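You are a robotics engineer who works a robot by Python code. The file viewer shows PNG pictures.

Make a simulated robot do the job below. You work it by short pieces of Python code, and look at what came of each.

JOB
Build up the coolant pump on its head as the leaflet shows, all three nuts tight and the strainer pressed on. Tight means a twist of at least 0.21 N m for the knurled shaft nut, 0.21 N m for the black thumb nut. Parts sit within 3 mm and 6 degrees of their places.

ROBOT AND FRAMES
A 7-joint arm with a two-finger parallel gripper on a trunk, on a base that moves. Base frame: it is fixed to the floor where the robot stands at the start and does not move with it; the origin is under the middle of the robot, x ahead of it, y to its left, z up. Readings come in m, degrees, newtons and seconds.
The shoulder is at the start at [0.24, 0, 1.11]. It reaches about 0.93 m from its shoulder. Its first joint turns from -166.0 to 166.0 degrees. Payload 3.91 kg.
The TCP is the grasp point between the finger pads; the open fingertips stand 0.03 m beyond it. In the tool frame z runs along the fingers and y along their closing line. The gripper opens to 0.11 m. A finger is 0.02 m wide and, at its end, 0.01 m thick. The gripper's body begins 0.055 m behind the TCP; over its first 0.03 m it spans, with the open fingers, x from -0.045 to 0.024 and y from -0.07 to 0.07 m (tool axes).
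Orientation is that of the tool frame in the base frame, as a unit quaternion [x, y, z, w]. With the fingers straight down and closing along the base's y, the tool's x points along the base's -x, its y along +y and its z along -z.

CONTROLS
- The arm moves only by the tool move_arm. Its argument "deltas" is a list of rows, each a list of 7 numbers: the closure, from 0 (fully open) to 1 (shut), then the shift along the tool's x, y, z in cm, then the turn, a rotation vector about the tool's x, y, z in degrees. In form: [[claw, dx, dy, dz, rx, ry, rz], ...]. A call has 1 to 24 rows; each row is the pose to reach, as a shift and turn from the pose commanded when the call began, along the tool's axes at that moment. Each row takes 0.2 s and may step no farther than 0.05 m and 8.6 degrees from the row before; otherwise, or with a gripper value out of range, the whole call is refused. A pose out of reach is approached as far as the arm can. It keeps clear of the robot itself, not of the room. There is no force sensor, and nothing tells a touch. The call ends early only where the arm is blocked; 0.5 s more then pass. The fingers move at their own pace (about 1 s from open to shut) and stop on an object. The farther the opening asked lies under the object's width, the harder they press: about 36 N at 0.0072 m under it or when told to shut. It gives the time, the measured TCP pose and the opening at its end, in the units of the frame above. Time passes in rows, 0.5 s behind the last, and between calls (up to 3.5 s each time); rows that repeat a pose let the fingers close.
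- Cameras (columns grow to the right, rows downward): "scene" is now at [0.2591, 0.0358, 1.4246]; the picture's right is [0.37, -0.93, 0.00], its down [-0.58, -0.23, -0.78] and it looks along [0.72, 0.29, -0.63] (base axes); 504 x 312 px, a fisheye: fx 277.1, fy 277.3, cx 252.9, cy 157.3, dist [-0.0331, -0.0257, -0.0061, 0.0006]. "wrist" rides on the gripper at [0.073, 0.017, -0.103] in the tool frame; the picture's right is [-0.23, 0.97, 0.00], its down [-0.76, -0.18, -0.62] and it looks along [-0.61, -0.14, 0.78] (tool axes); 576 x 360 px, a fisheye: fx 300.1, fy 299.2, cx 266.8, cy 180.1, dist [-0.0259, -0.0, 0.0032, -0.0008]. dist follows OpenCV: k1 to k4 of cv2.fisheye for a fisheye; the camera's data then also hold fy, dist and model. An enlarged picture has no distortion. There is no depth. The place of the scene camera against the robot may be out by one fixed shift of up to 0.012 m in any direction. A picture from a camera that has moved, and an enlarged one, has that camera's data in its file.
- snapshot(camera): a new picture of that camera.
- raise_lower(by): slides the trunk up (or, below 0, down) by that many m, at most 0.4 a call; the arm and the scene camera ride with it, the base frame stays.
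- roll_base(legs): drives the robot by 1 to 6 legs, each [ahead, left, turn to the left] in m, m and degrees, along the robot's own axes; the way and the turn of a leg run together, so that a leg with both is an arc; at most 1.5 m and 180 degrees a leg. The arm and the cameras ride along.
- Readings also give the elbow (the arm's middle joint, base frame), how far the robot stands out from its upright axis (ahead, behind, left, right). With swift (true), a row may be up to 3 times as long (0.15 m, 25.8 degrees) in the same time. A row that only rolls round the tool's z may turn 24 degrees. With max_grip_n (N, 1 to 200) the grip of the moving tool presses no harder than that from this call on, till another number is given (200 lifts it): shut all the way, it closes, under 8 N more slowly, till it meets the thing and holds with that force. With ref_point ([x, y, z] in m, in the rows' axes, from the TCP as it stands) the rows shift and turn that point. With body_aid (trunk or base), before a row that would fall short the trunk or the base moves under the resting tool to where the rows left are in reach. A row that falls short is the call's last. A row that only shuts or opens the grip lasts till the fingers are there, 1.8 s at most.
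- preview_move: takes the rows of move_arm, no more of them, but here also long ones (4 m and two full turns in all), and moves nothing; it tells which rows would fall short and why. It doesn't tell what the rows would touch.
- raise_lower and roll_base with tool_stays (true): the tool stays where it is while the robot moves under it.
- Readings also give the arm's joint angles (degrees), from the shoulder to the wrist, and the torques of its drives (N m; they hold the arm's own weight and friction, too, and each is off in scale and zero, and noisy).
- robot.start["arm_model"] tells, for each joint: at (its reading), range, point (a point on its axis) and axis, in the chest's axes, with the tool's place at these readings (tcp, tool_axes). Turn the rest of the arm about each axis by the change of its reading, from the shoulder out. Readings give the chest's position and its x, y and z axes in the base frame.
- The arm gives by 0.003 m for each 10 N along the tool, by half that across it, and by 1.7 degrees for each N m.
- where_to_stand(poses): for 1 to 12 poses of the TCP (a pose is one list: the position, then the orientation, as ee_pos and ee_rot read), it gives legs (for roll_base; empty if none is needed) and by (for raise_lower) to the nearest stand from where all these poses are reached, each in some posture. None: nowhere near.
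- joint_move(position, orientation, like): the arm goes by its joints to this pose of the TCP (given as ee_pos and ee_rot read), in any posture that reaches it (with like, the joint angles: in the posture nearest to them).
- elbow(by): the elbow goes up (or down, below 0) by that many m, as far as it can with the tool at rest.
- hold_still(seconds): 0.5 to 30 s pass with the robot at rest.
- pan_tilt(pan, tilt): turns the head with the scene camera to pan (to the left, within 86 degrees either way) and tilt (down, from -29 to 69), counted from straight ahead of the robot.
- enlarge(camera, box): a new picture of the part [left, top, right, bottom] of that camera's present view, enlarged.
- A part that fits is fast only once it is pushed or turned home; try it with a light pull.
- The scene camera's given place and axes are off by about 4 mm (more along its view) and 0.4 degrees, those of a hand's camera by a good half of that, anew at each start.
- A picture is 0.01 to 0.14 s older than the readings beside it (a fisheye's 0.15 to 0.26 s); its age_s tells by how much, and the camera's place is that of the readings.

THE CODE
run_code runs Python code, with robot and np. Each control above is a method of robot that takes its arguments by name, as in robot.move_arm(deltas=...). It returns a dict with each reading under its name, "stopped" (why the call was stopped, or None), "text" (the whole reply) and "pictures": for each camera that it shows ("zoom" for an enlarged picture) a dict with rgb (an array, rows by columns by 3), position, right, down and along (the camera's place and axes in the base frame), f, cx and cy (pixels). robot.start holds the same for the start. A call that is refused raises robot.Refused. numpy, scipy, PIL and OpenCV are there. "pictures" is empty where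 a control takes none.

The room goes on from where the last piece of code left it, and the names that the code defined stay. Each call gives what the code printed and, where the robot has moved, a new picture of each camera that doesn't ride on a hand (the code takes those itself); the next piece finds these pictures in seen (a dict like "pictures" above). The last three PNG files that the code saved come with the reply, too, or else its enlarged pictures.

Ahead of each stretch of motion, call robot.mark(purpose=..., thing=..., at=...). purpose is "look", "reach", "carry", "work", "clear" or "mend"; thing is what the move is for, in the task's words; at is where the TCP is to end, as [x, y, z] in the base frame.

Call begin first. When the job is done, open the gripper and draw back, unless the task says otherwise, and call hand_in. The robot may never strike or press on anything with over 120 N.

Request:
begin()

```text
The code runs in /workdir/runs/start0.
clock: 0.0
ee_pos: [0.4805, -0.0425, 1.2417]
ee_rot: [0.0, 1.0, 0.0, 0.0]
opening: 0.1099
joint angles: [79.2, 111.7, -39.0, 121.2, -40.3, 115.2, -115.8]
joint torques: [-0.31, 10.77, 6.33, -5.26, -0.11, 0.03, 0.13]
elbow: [0.3232, -0.314, 1.2714]
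trunk travel left (down, up): [-0.625, 0.057]
robot x, y, heading: [-0.0019, 0.003, -0.0]
stands out: [0.528, 0.34, 0.34, 0.383]
chest position: [0.1401, 0.0006, 1.1109]
chest axes: [[1.0, 0.0, 0.0], [0.0, 1.0, 0.0], [0.0, 0.0, 1.0]]
head pan, tilt: [21.9, 38.9]
at 0 s; pictures: scene
```

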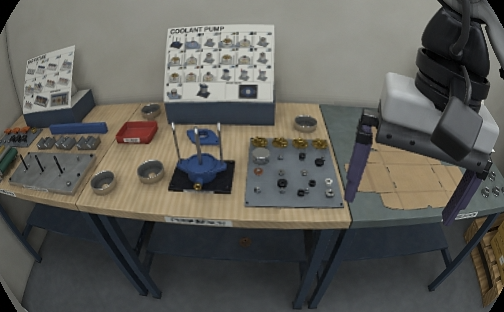

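```python
from PIL import Image
print(robot.start.keys())
print(robot.start['arm_model'])
def zoom(cam, box, name):
    r = robot.enlarge(camera=cam, box=box)
    p = r['pictures']['zoom']
    Image.fromarray(p['rgb']).save(name)
    return p
z1=zoom('scene',[160,20,280,105],'z1.png')
z2=zoom('scene',[155,110,255,205],'z2.png')
z3=zoom('scene',[240,125,350,215],'z3.png')
print({k:v for k,v in z1.items() if k!='rgb'}, z1['rgb'].shape)
```

```text
dict_keys(['stopped', 'text', 'clock', 'ee_pos', 'ee_rot', 'opening', 'joint angles', 'joint torques', 'elbow', 'trunk travel left (down, up)', 'robot x, y, heading', 'stands out', 'chest position', 'chest axes', 'head pan, tilt', 'pictures', 'arm_model'])
{'at': [79.25, 111.74, -39.02, 121.19, -40.26, 115.16, -115.8], 'range': [[-164.0, 164.0], [-66.0, 124.0], [-147.0, 147.0], [2.0, 147.0], [-164.0, 164.0], [-115.0, 115.0], [-172.0, 172.0]], 'point': [[0.1, 0.0, 0.1], [0.1, 0.0, 0.0], [0.1187, -0.0986, 0.04], [0.1823, -0.3144, 0.1588], [0.2432, -0.2408, 0.2322], [0.3395, -0.0413, 0.3364], [0.3395, -0.0412, 0.2664]], 'axis': [[0.0, 0.0, -1.0], [-0.9824, -0.1866, 0.0], [0.1733, -0.9126, 0.3704], [-0.8068, 0.0841, 0.5848], [0.3934, 0.8149, 0.4256], [-0.9005, 0.4348, -0.0001], [0.0003, 0.0003, -1.0]], 'slides': [False, False, False, False, False, False, False], 'tcp': [0.3396, -0.0412, 0.1314], 'tool_axes': [[-1.0, -0.0005, -0.0003], [-0.0005, 1.0, 0.0003], [0.0003, 0.0003, -1.0]]}
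{'position': array([0.2591, 0.0358, 1.4246]), 'right': array([ 0.3732, -0.9278,  0.    ]), 'down': array([-0.583 , -0.2345, -0.7779]), 'along': array([ 0.7217,  0.2903, -0.6283]), 'f': 1012.3, 'cx': 394.2, 'cy': 640.2, 'age_s': 0.237} (504, 504, 3)
at 0 s; pictures: z1.png, z2.png, z3.png
```

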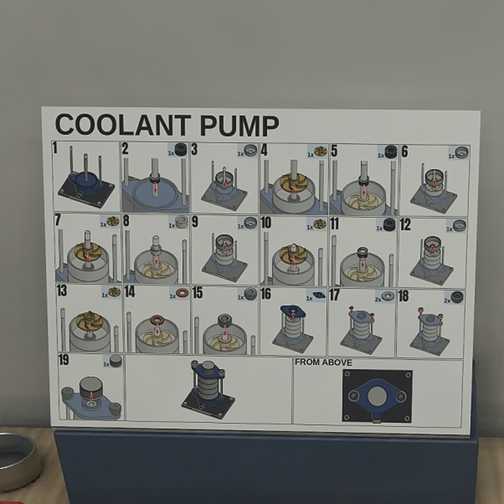

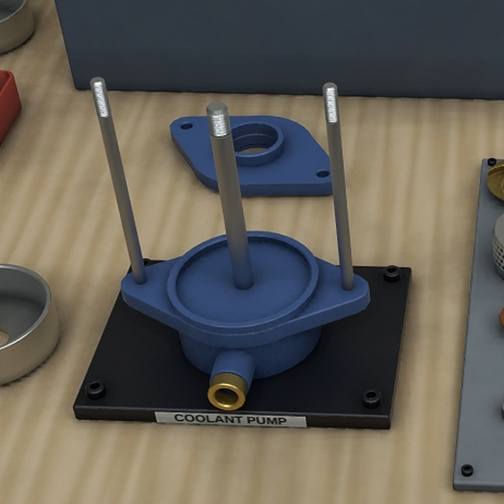

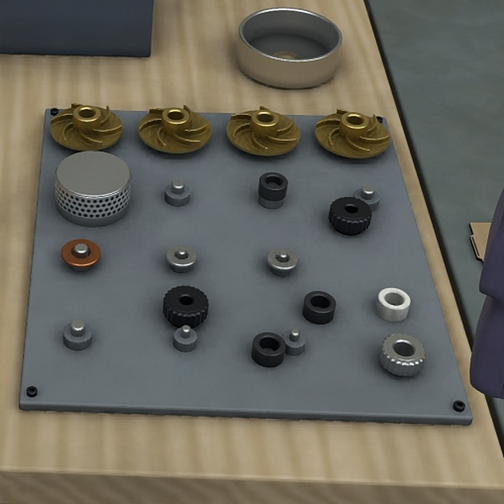

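```python
def zoom2(cam, box, name, s=2):
    r = robot.enlarge(camera=cam, box=box)
    p = r['pictures']['zoom']
    im=Image.fromarray(p['rgb'])
    im.resize((im.width*s,im.height*s),Image.LANCZOS).save(name)
    return p
a=zoom2('scene',[164,28,204,68],'z1.png')
b=zoom2('scene',[200,28,240,68],'z2.png')
c=zoom2('scene',[236,28,276,68],'z3.png')
```

```text
at 0 s; pictures: z1.png, z2.png, z3.png
```

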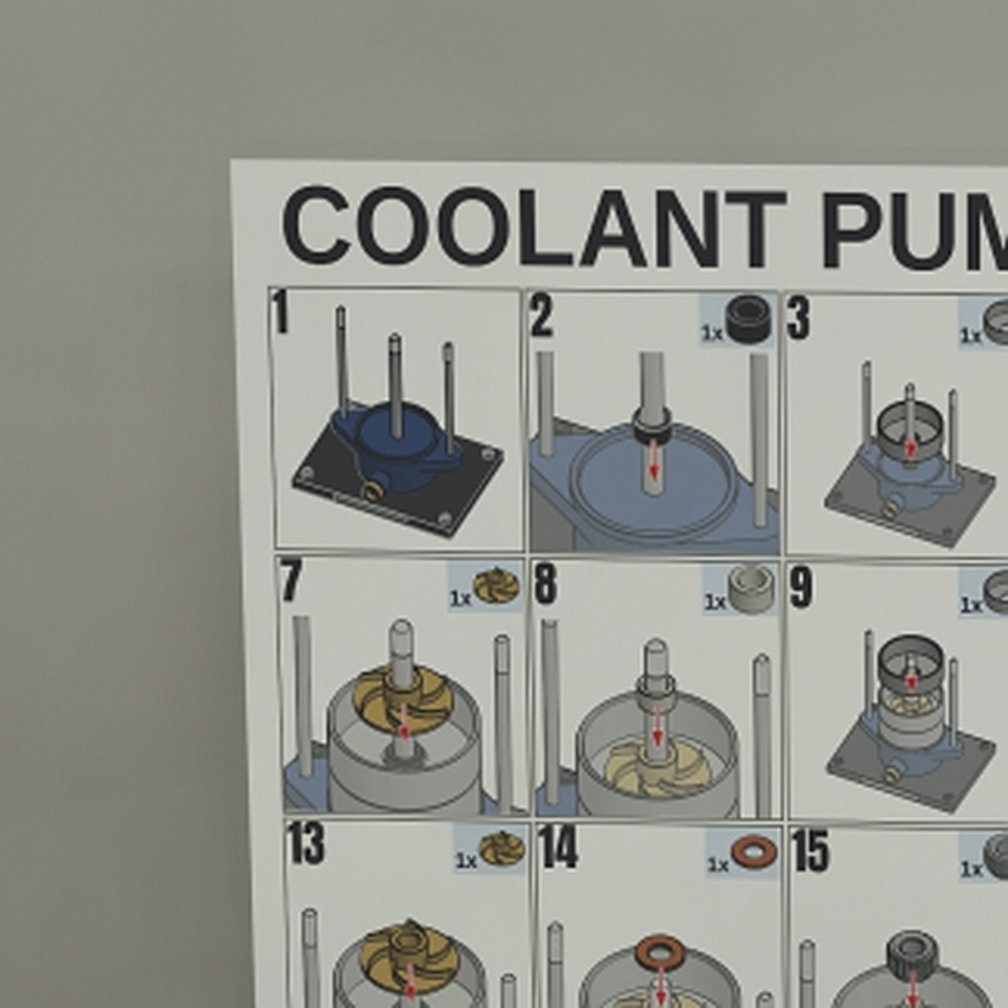

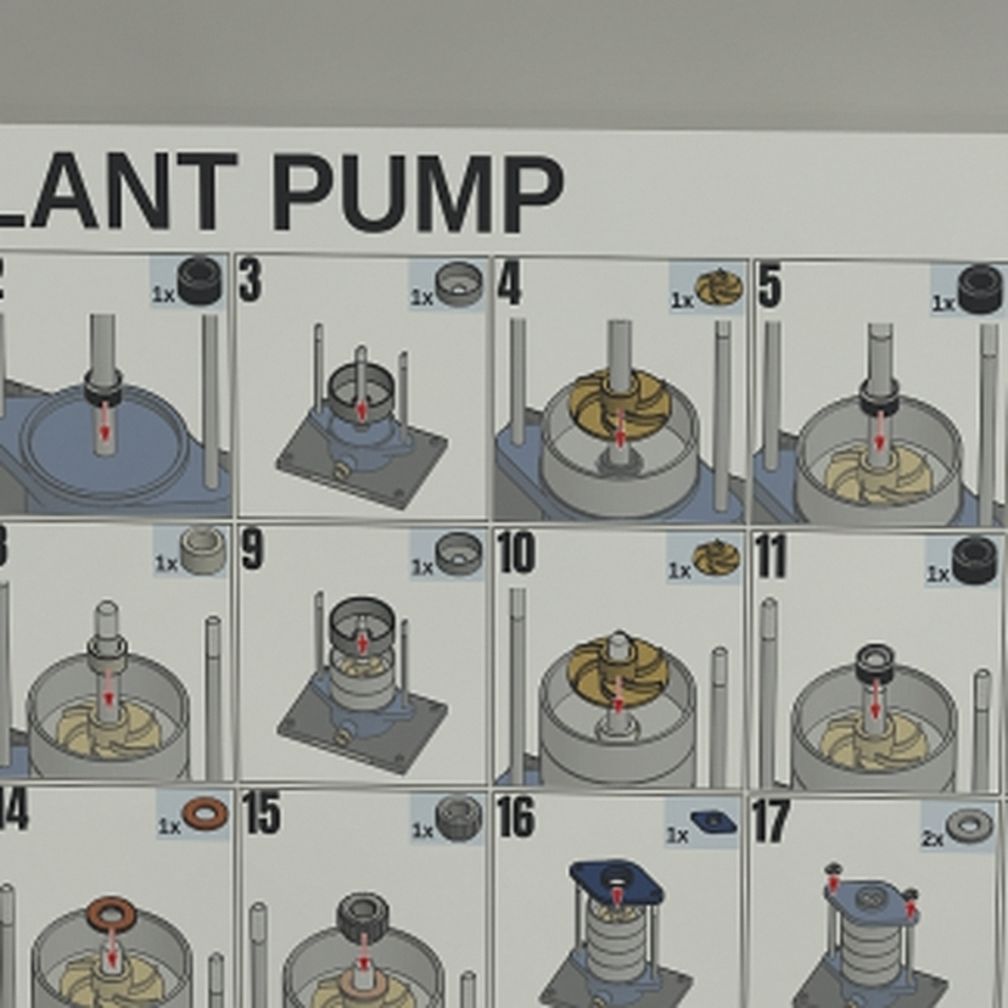

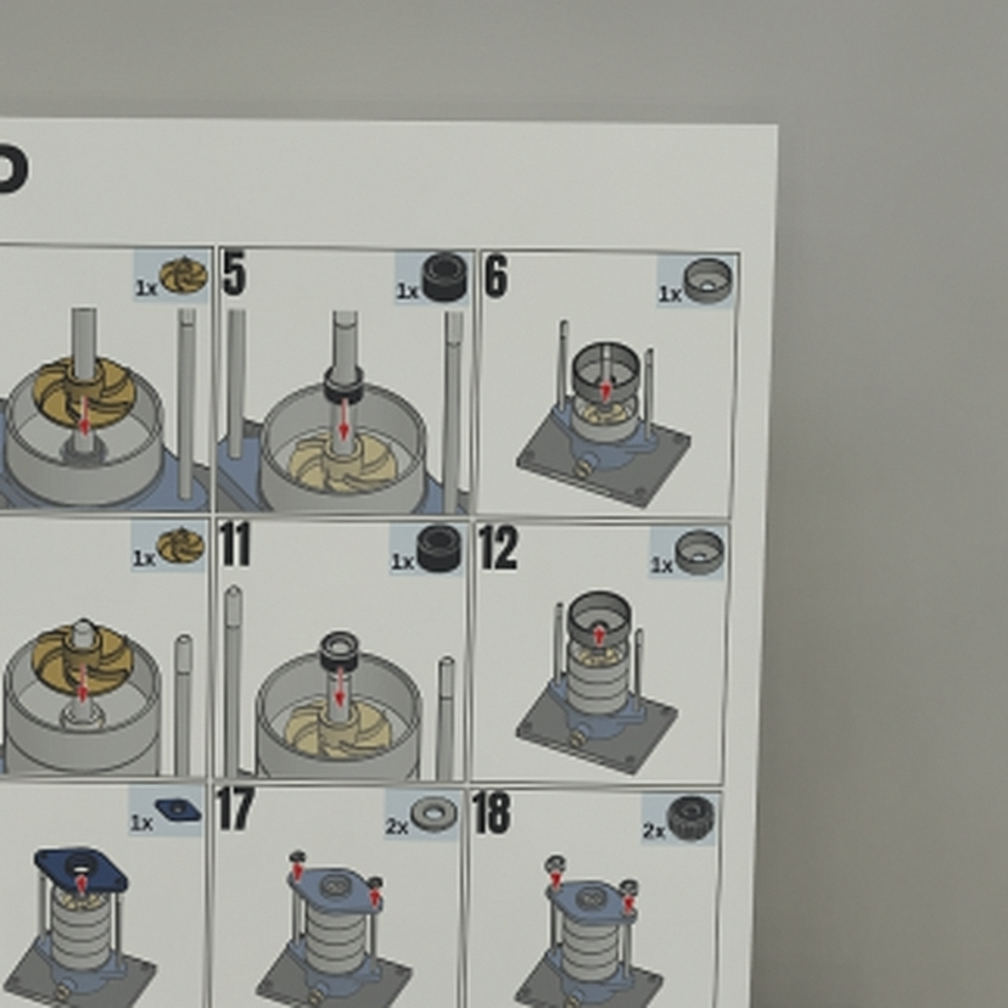

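```python
a=zoom2('scene',[162,64,202,104],'z1.png')
b=zoom2('scene',[195,64,235,104],'z2.png')
c=zoom2('scene',[232,64,272,104],'z3.png')
```

```text
at 0 s; pictures: z1.png, z2.png, z3.png
```

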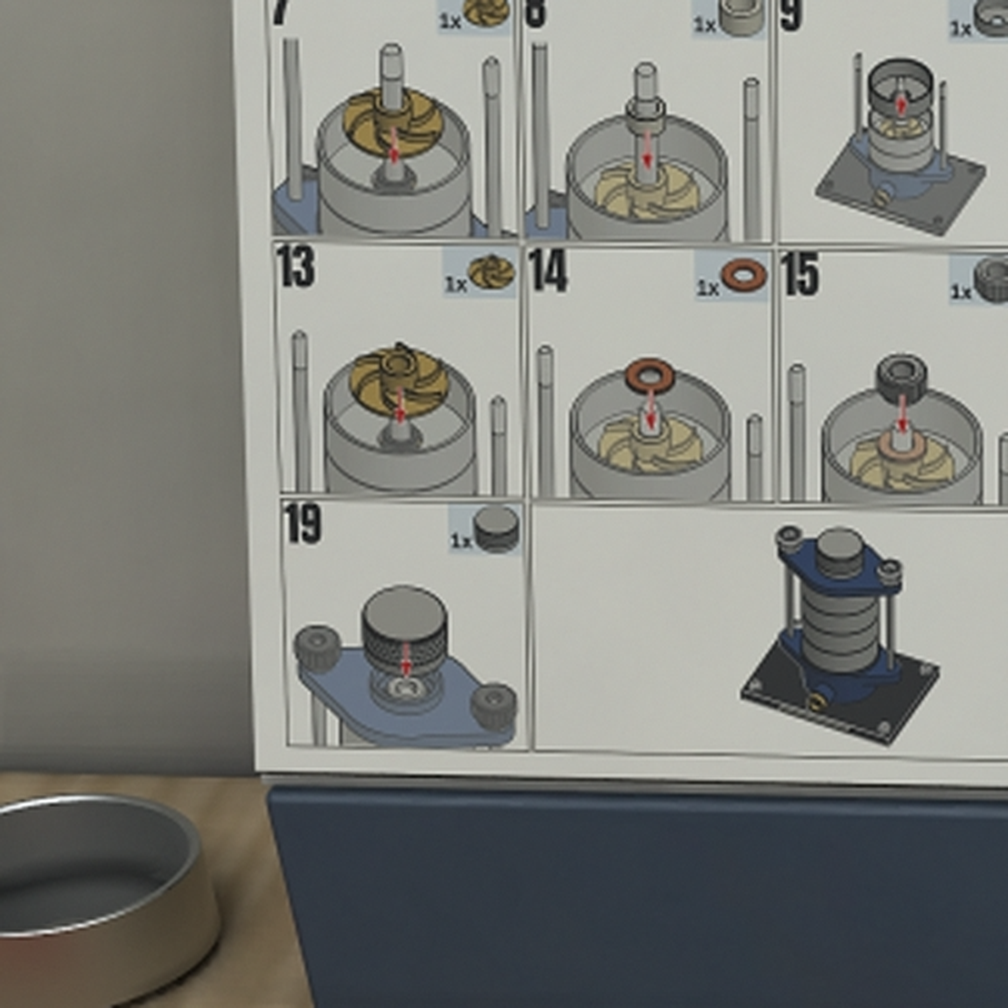

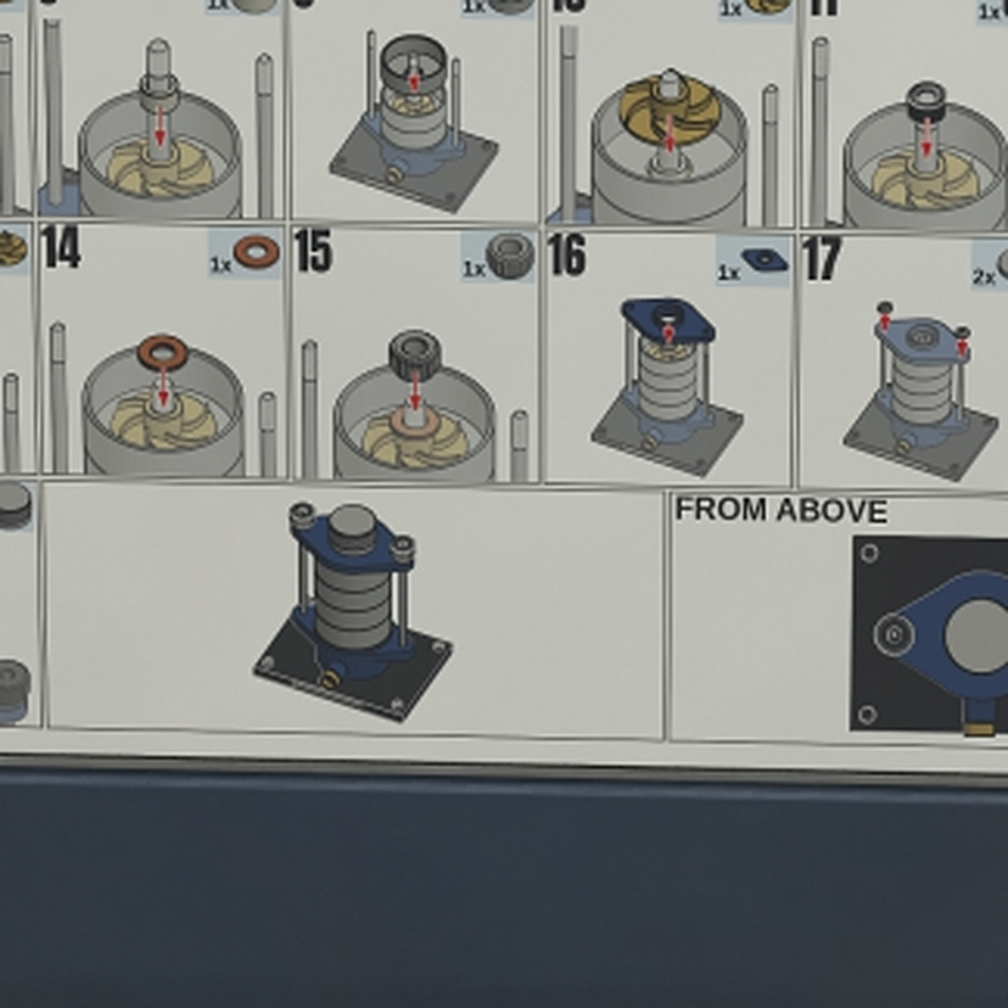

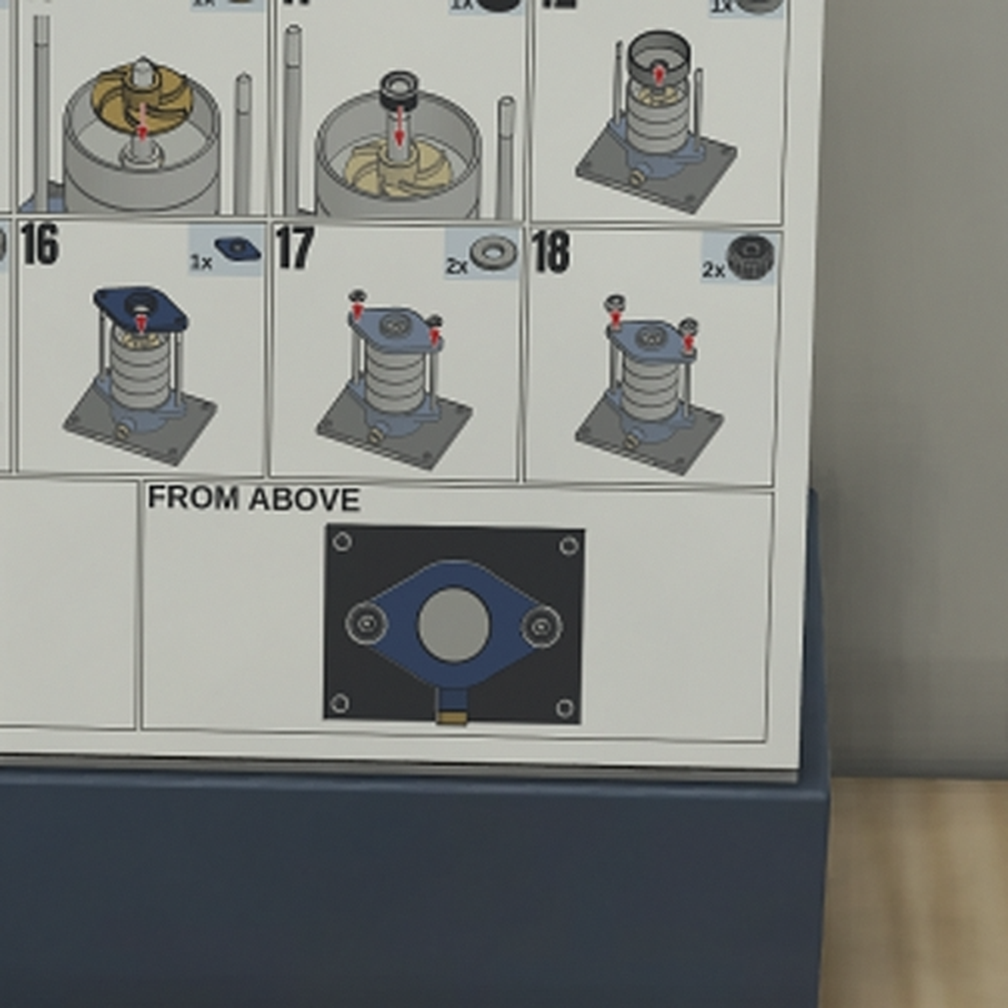

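```python
a=zoom2('scene',[80,140,170,210],'z1.png')
b=zoom2('scene',[105,90,185,155],'z2.png')
c=zoom2('scene',[270,100,340,160],'z3.png')
```

```text
at 0 s; pictures: z1.png, z2.png, z3.png
```

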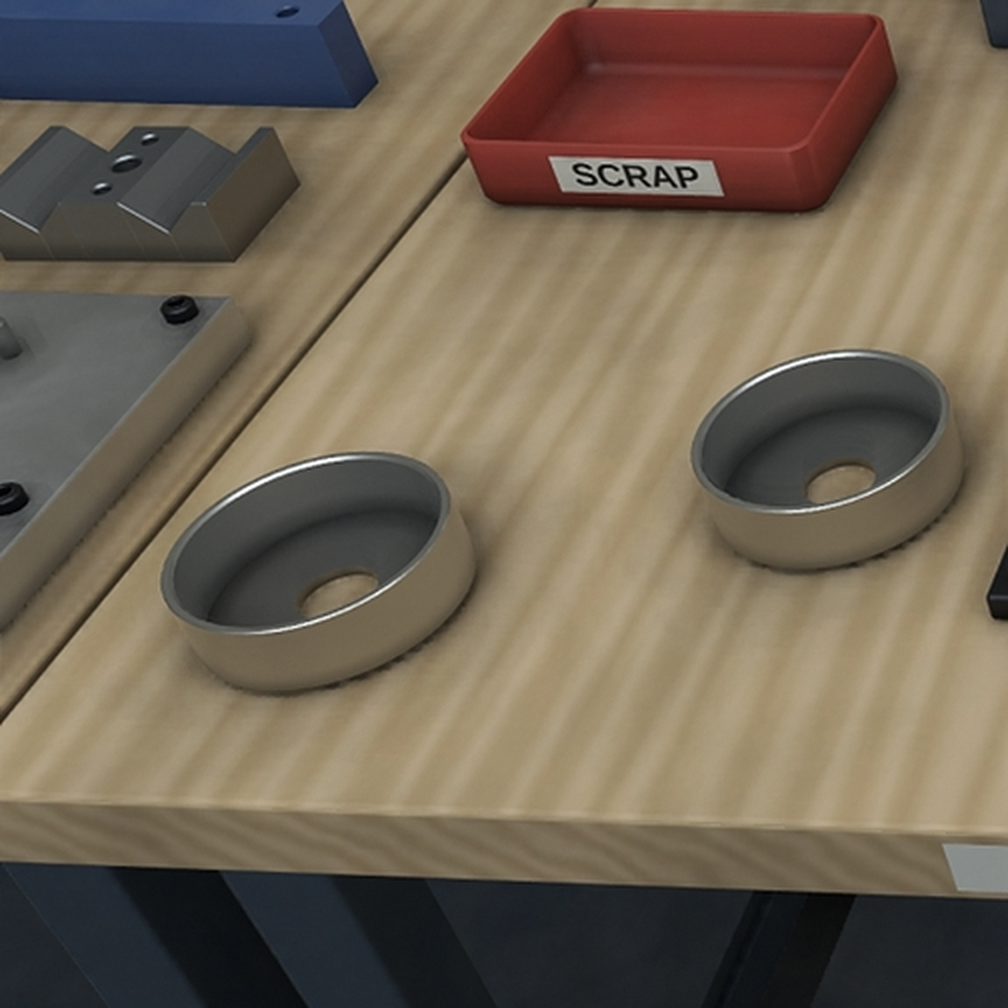

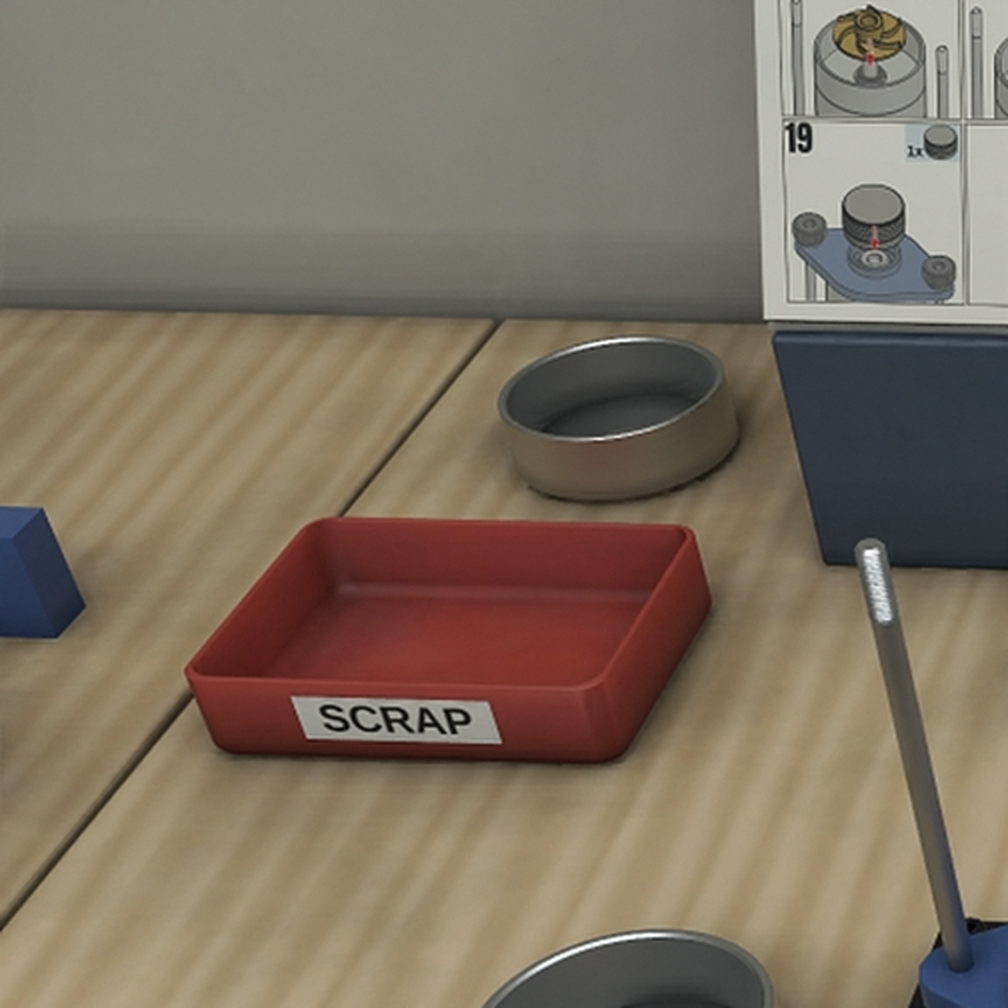

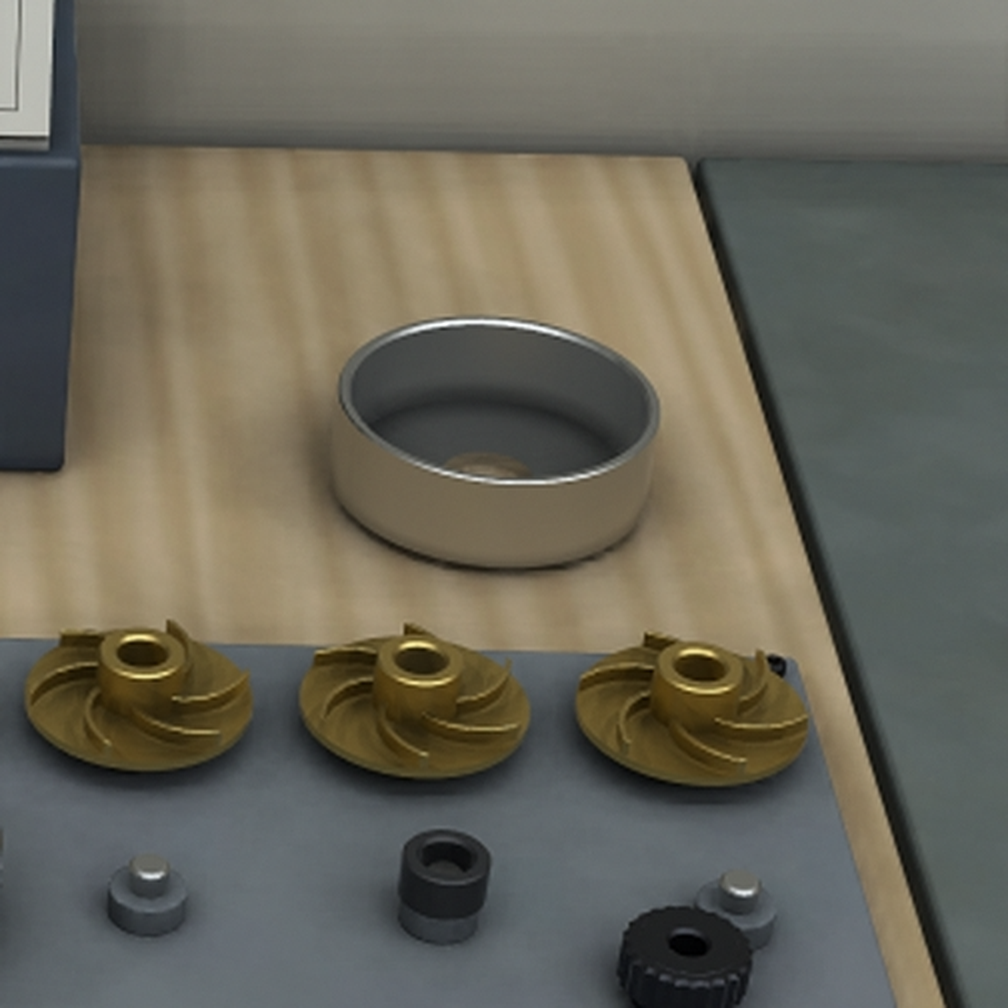

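```python
a=zoom2('scene',[243,132,295,184],'z1.png')
b=zoom2('scene',[272,158,342,212],'z2.png')
c=zoom2('scene',[150,205,290,275],'z3.png')
```

```text
at 0 s; pictures: z1.png, z2.png, z3.png
```

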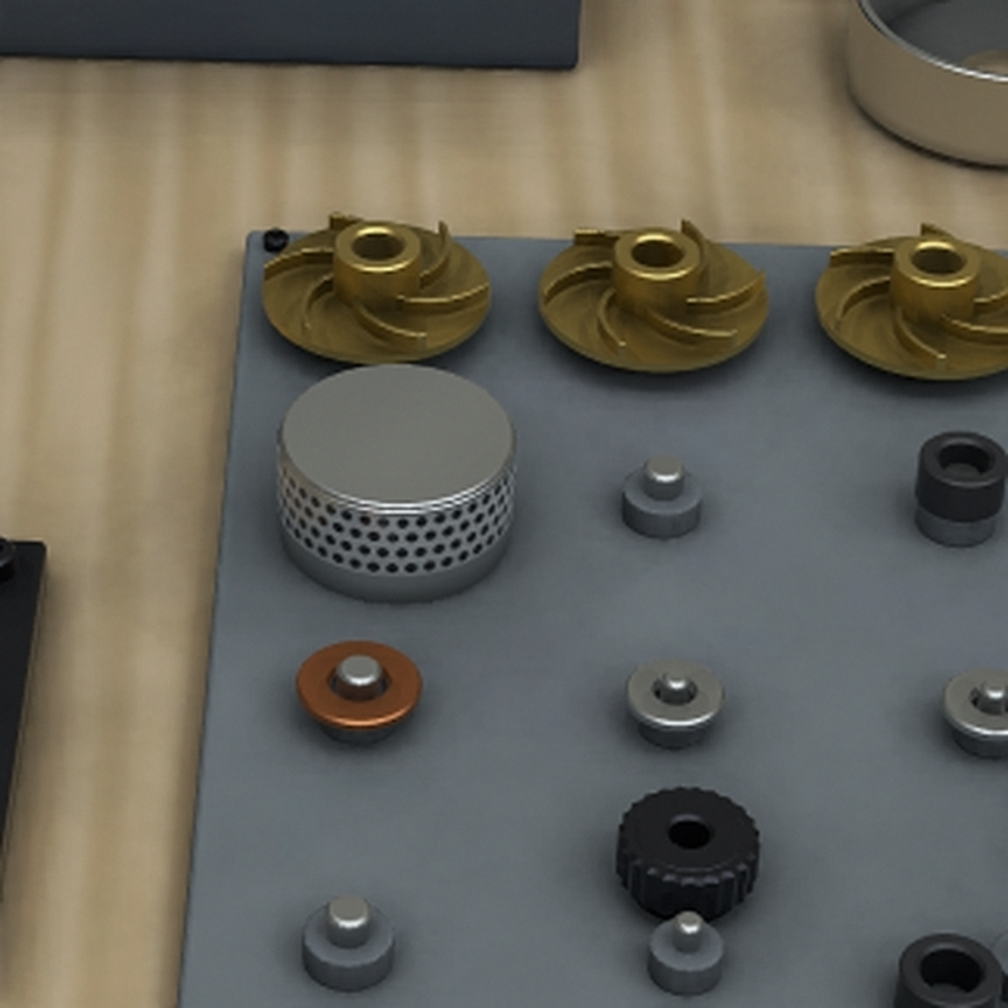

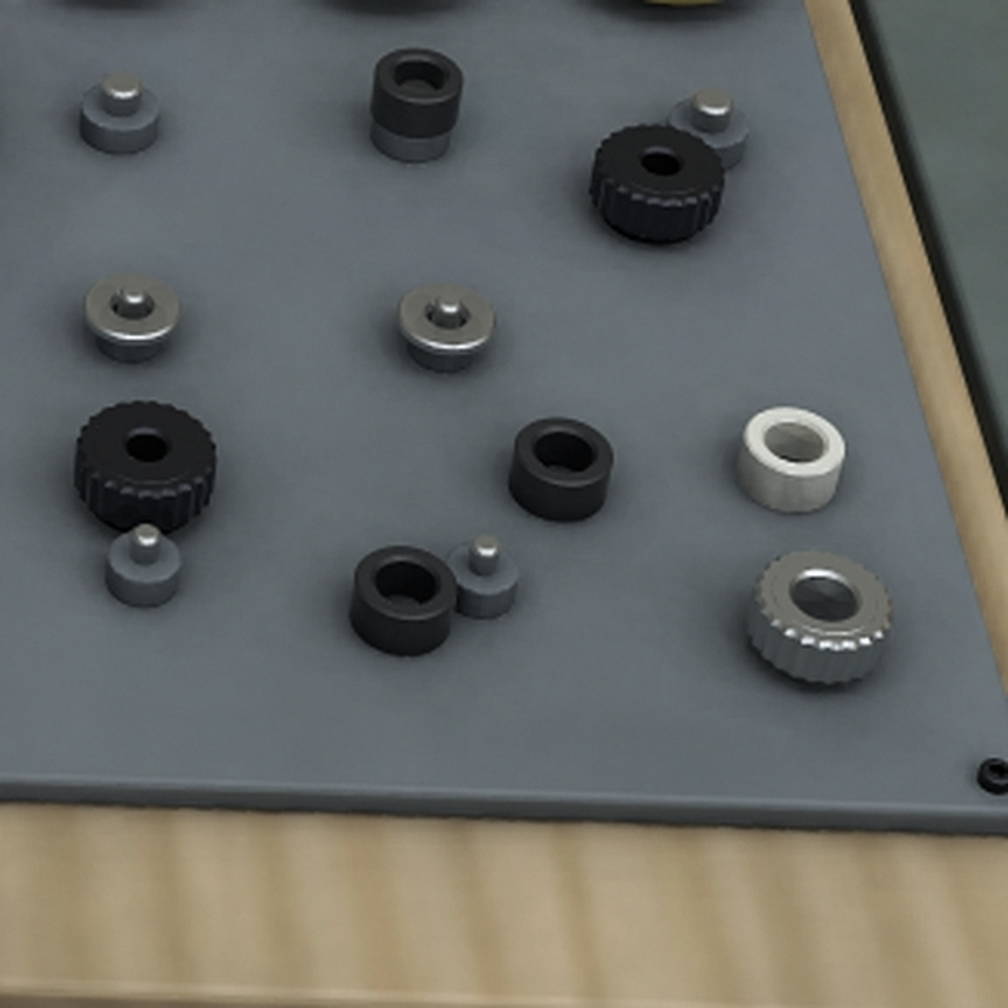

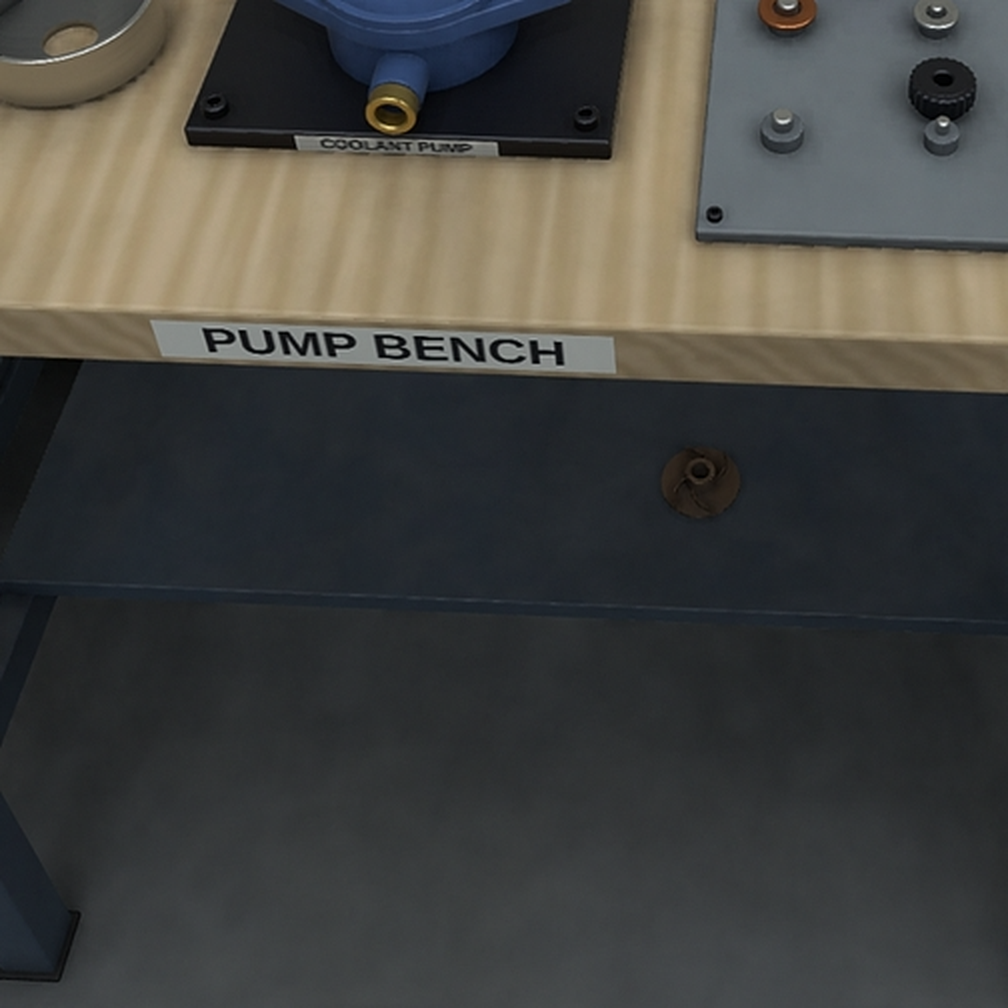

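```python
r=robot.snapshot(camera='wrist')
print(r['text'])
w0=r['pictures']['wrist']
print({k:v for k,v in w0.items() if k!='rgb'})
Image.fromarray(w0['rgb']).resize((1152,720),Image.LANCZOS).save('w.png')
r=robot.snapshot(camera='scene')
s0=r['pictures']['scene']
print({k:v for k,v in s0.items() if k!='rgb'})
Image.fromarray(s0['rgb']).resize((1512,936),Image.LANCZOS).save('s.png')
```

```text
taken
{'position': array([ 0.4056, -0.0241,  1.3438]), 'right': array([ 2.249e-01,  9.744e-01, -1.000e-04]), 'down': array([ 0.7622, -0.1758,  0.623 ]), 'along': array([ 0.607 , -0.1402, -0.7822]), 'f': 300.1, 'cx': 266.8, 'cy': 180.1, 'fy': 299.2, 'dist': array([-0.0259, -0.    ,  0.0032, -0.0008]), 'model': 'fisheye', 'age_s': 0.2}
{'position': array([0.2591, 0.0358, 1.4246]), 'right': array([ 0.3732, -0.9278,  0.    ]), 'down': array([-0.583 , -0.2345, -0.7779]), 'along': array([ 0.7217,  0.2903, -0.6283]), 'f': 277.1, 'cx': 252.9, 'cy': 157.3, 'fy': 277.3, 'dist': array([-0.0331, -0.0257, -0.0061,  0.0006]), 'model': 'fisheye', 'age_s': 0.237}
at 0 s; pictures: w.png, s.png
```

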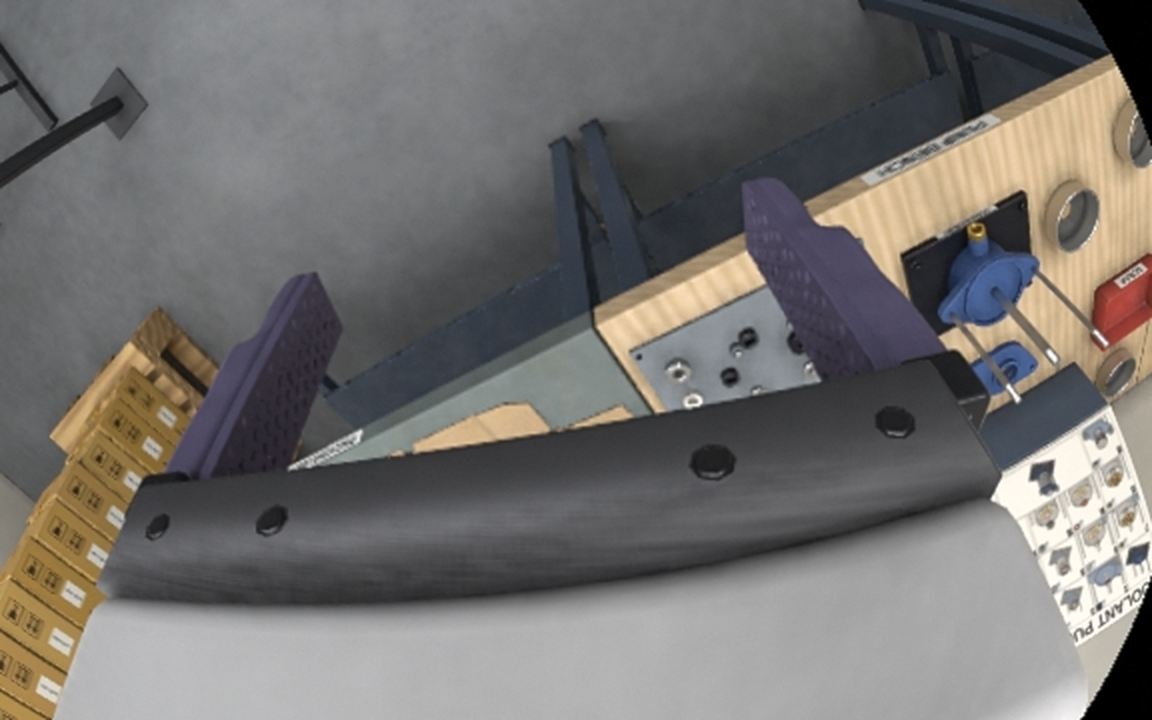

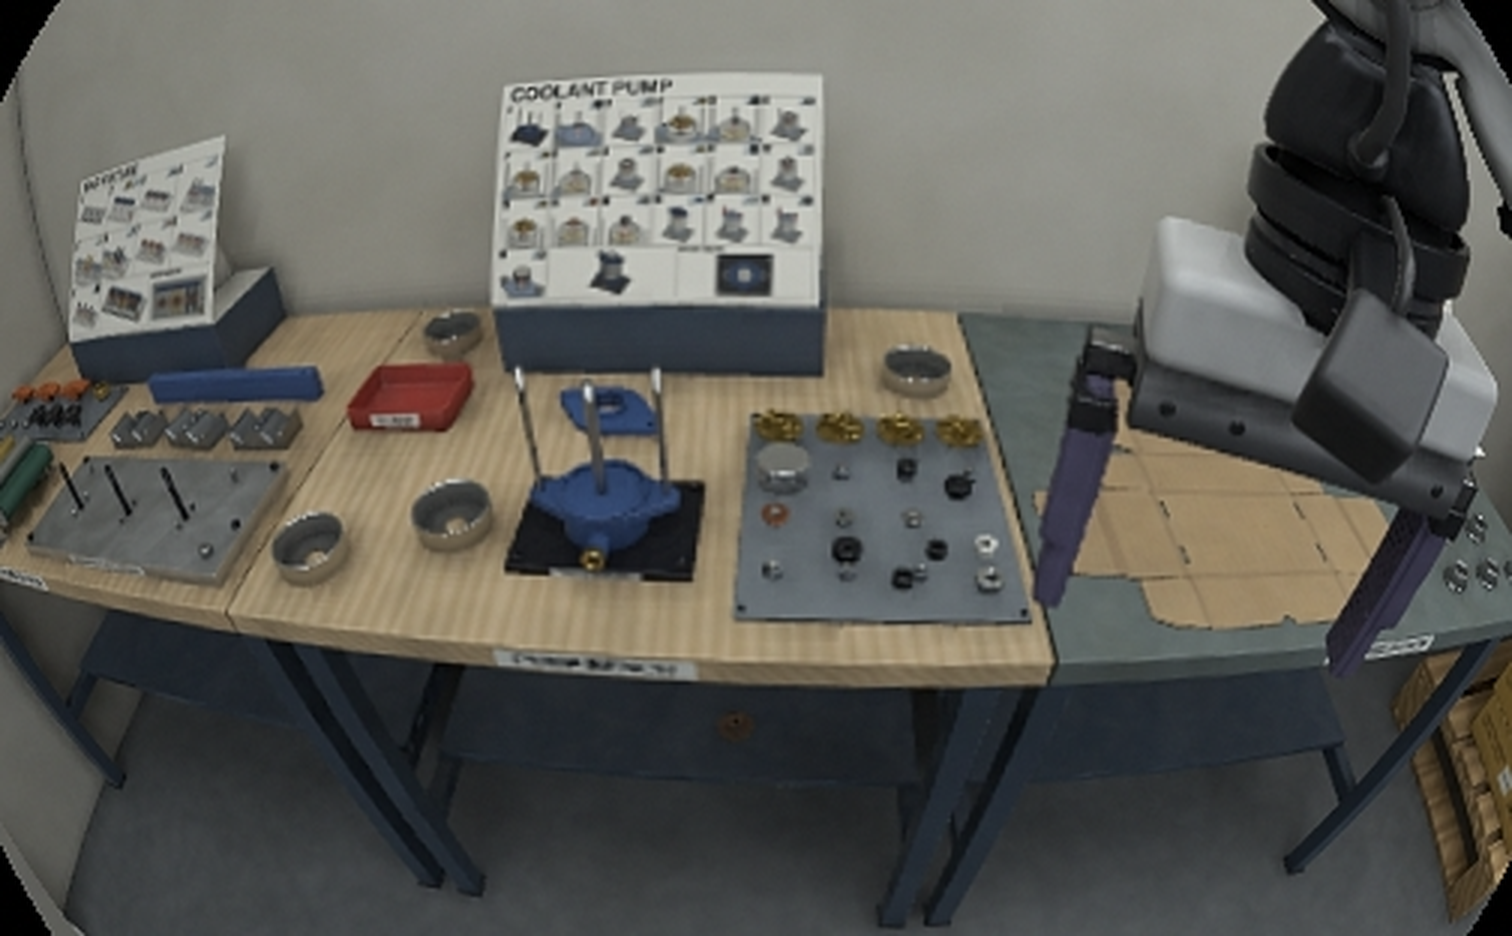

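```python
import cv2, pickle
from scipy.spatial.transform import Rotation as Rot
from scipy.optimize import least_squares
from PIL import ImageDraw
np.set_printoptions(precision=4, suppress=True, linewidth=150)
def camR(p):
    M=np.array([p['right'],p['down'],p['along']],float)
    U,_,Vt=np.linalg.svd(M); return U@Vt
def ray(p,u,v):
    x=(u-p['cx'])/p['f']; y=(v-p['cy'])/p.get('fy',p['f'])
    if p.get('model')=='fisheye':
        rd=np.hypot(x,y); k=p['dist']; th=rd
        for _ in range(20):
            f=th*(1+k[0]*th**2+k[1]*th**4+k[2]*th**6+k[3]*th**8)-rd
            df=1+3*k[0]*th**2+5*k[1]*th**4+7*k[2]*th**6+9*k[3]*th**8
            th-=f/df
        d=np.array([x/rd*np.sin(th),y/rd*np.sin(th),np.cos(th)]) if rd>1e-9 else np.array([0,0,1.])
    else:
        d=np.array([x,y,1.]); d/=np.linalg.norm(d)
    return camR(p).T@d
def proj(p,X):
    X=np.atleast_2d(np.array(X,float)); c=(X-np.array(p['position']))@camR(p).T
    if p.get('model')=='fisheye':
        r=np.hypot(c[:,0],c[:,1]); th=np.arctan2(r,c[:,2]); k=p['dist']
        rd=th*(1+k[0]*th**2+k[1]*th**4+k[2]*th**6+k[3]*th**8)
        x=c[:,0]/r*rd; y=c[:,1]/r*rd
    else:
        x=c[:,0]/c[:,2]; y=c[:,1]/c[:,2]
    o=np.stack([p['cx']+p['f']*x,p['cy']+p.get('fy',p['f'])*y],1)
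    return o[0] if len(o)==1 else o
def onz(p,u,v,z):
    d=ray(p,u,v); o=np.array(p['position']); return o+d*(z-o[2])/d[2]
def tri(obs):
    A=np.zeros((3,3)); b=np.zeros(3); L=[]
    for p,u,v in obs:
        d=ray(p,u,v); o=np.array(p['position']); M=np.eye(3)-np.outer(d,d); A+=M; b+=M@o; L.append((M,o))
    X=np.linalg.solve(A,b)
    return X,[round(float(np.linalg.norm(M@(X-o))),5) for M,o in L]
def show(p,name,s=2,pts=None,lines=None,crop=None):
    im=Image.fromarray(p['rgb']); 
    x0,y0=0,0
    if crop is not None:
        x0,y0=crop[0],crop[1]; im=im.crop(crop)
    im=im.resize((int(im.width*s),int(im.height*s)),Image.BICUBIC); d=ImageDraw.Draw(im)
    T=lambda q:((q[0]-x0+.5)*s-.5,(q[1]-y0+.5)*s-.5)
    if pts is not None:
        for q in pts:
            u,v=T(q); d.line([u-6,v,u+6,v],fill=(255,0,0)); d.line([u,v-6,u,v+6],fill=(255,0,0))
    if lines is not None:
        for l in lines:
            for q in l:
                u,v=T(q); d.point([u,v],fill=(255,0,255)); d.point([u+1,v],fill=(255,0,255))
    im.save(name)
def enl(cam,box):
    return robot.enlarge(camera=cam,box=[int(round(b)) for b in box])['pictures']['zoom']
def circ(c,r,n=90):
    t=np.linspace(0,2*np.pi,n,endpoint=False); return np.array(c)+np.stack([r*np.cos(t),r*np.sin(t),0*t],1)
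wA=enl('wrist',[440,85,570,215]); sA=enl('scene',[160,112,245,197])
print(wA['rgb'].shape, sA['rgb'].shape)
show(wA,'z1.png'); show(sA,'z2.png')
wB=enl('wrist',[290,130,420,215]); show(wB,'z3.png')
```

```text
(576, 576, 3) (504, 504, 3)
at 0 s; pictures: z1.png, z2.png, z3.png
```

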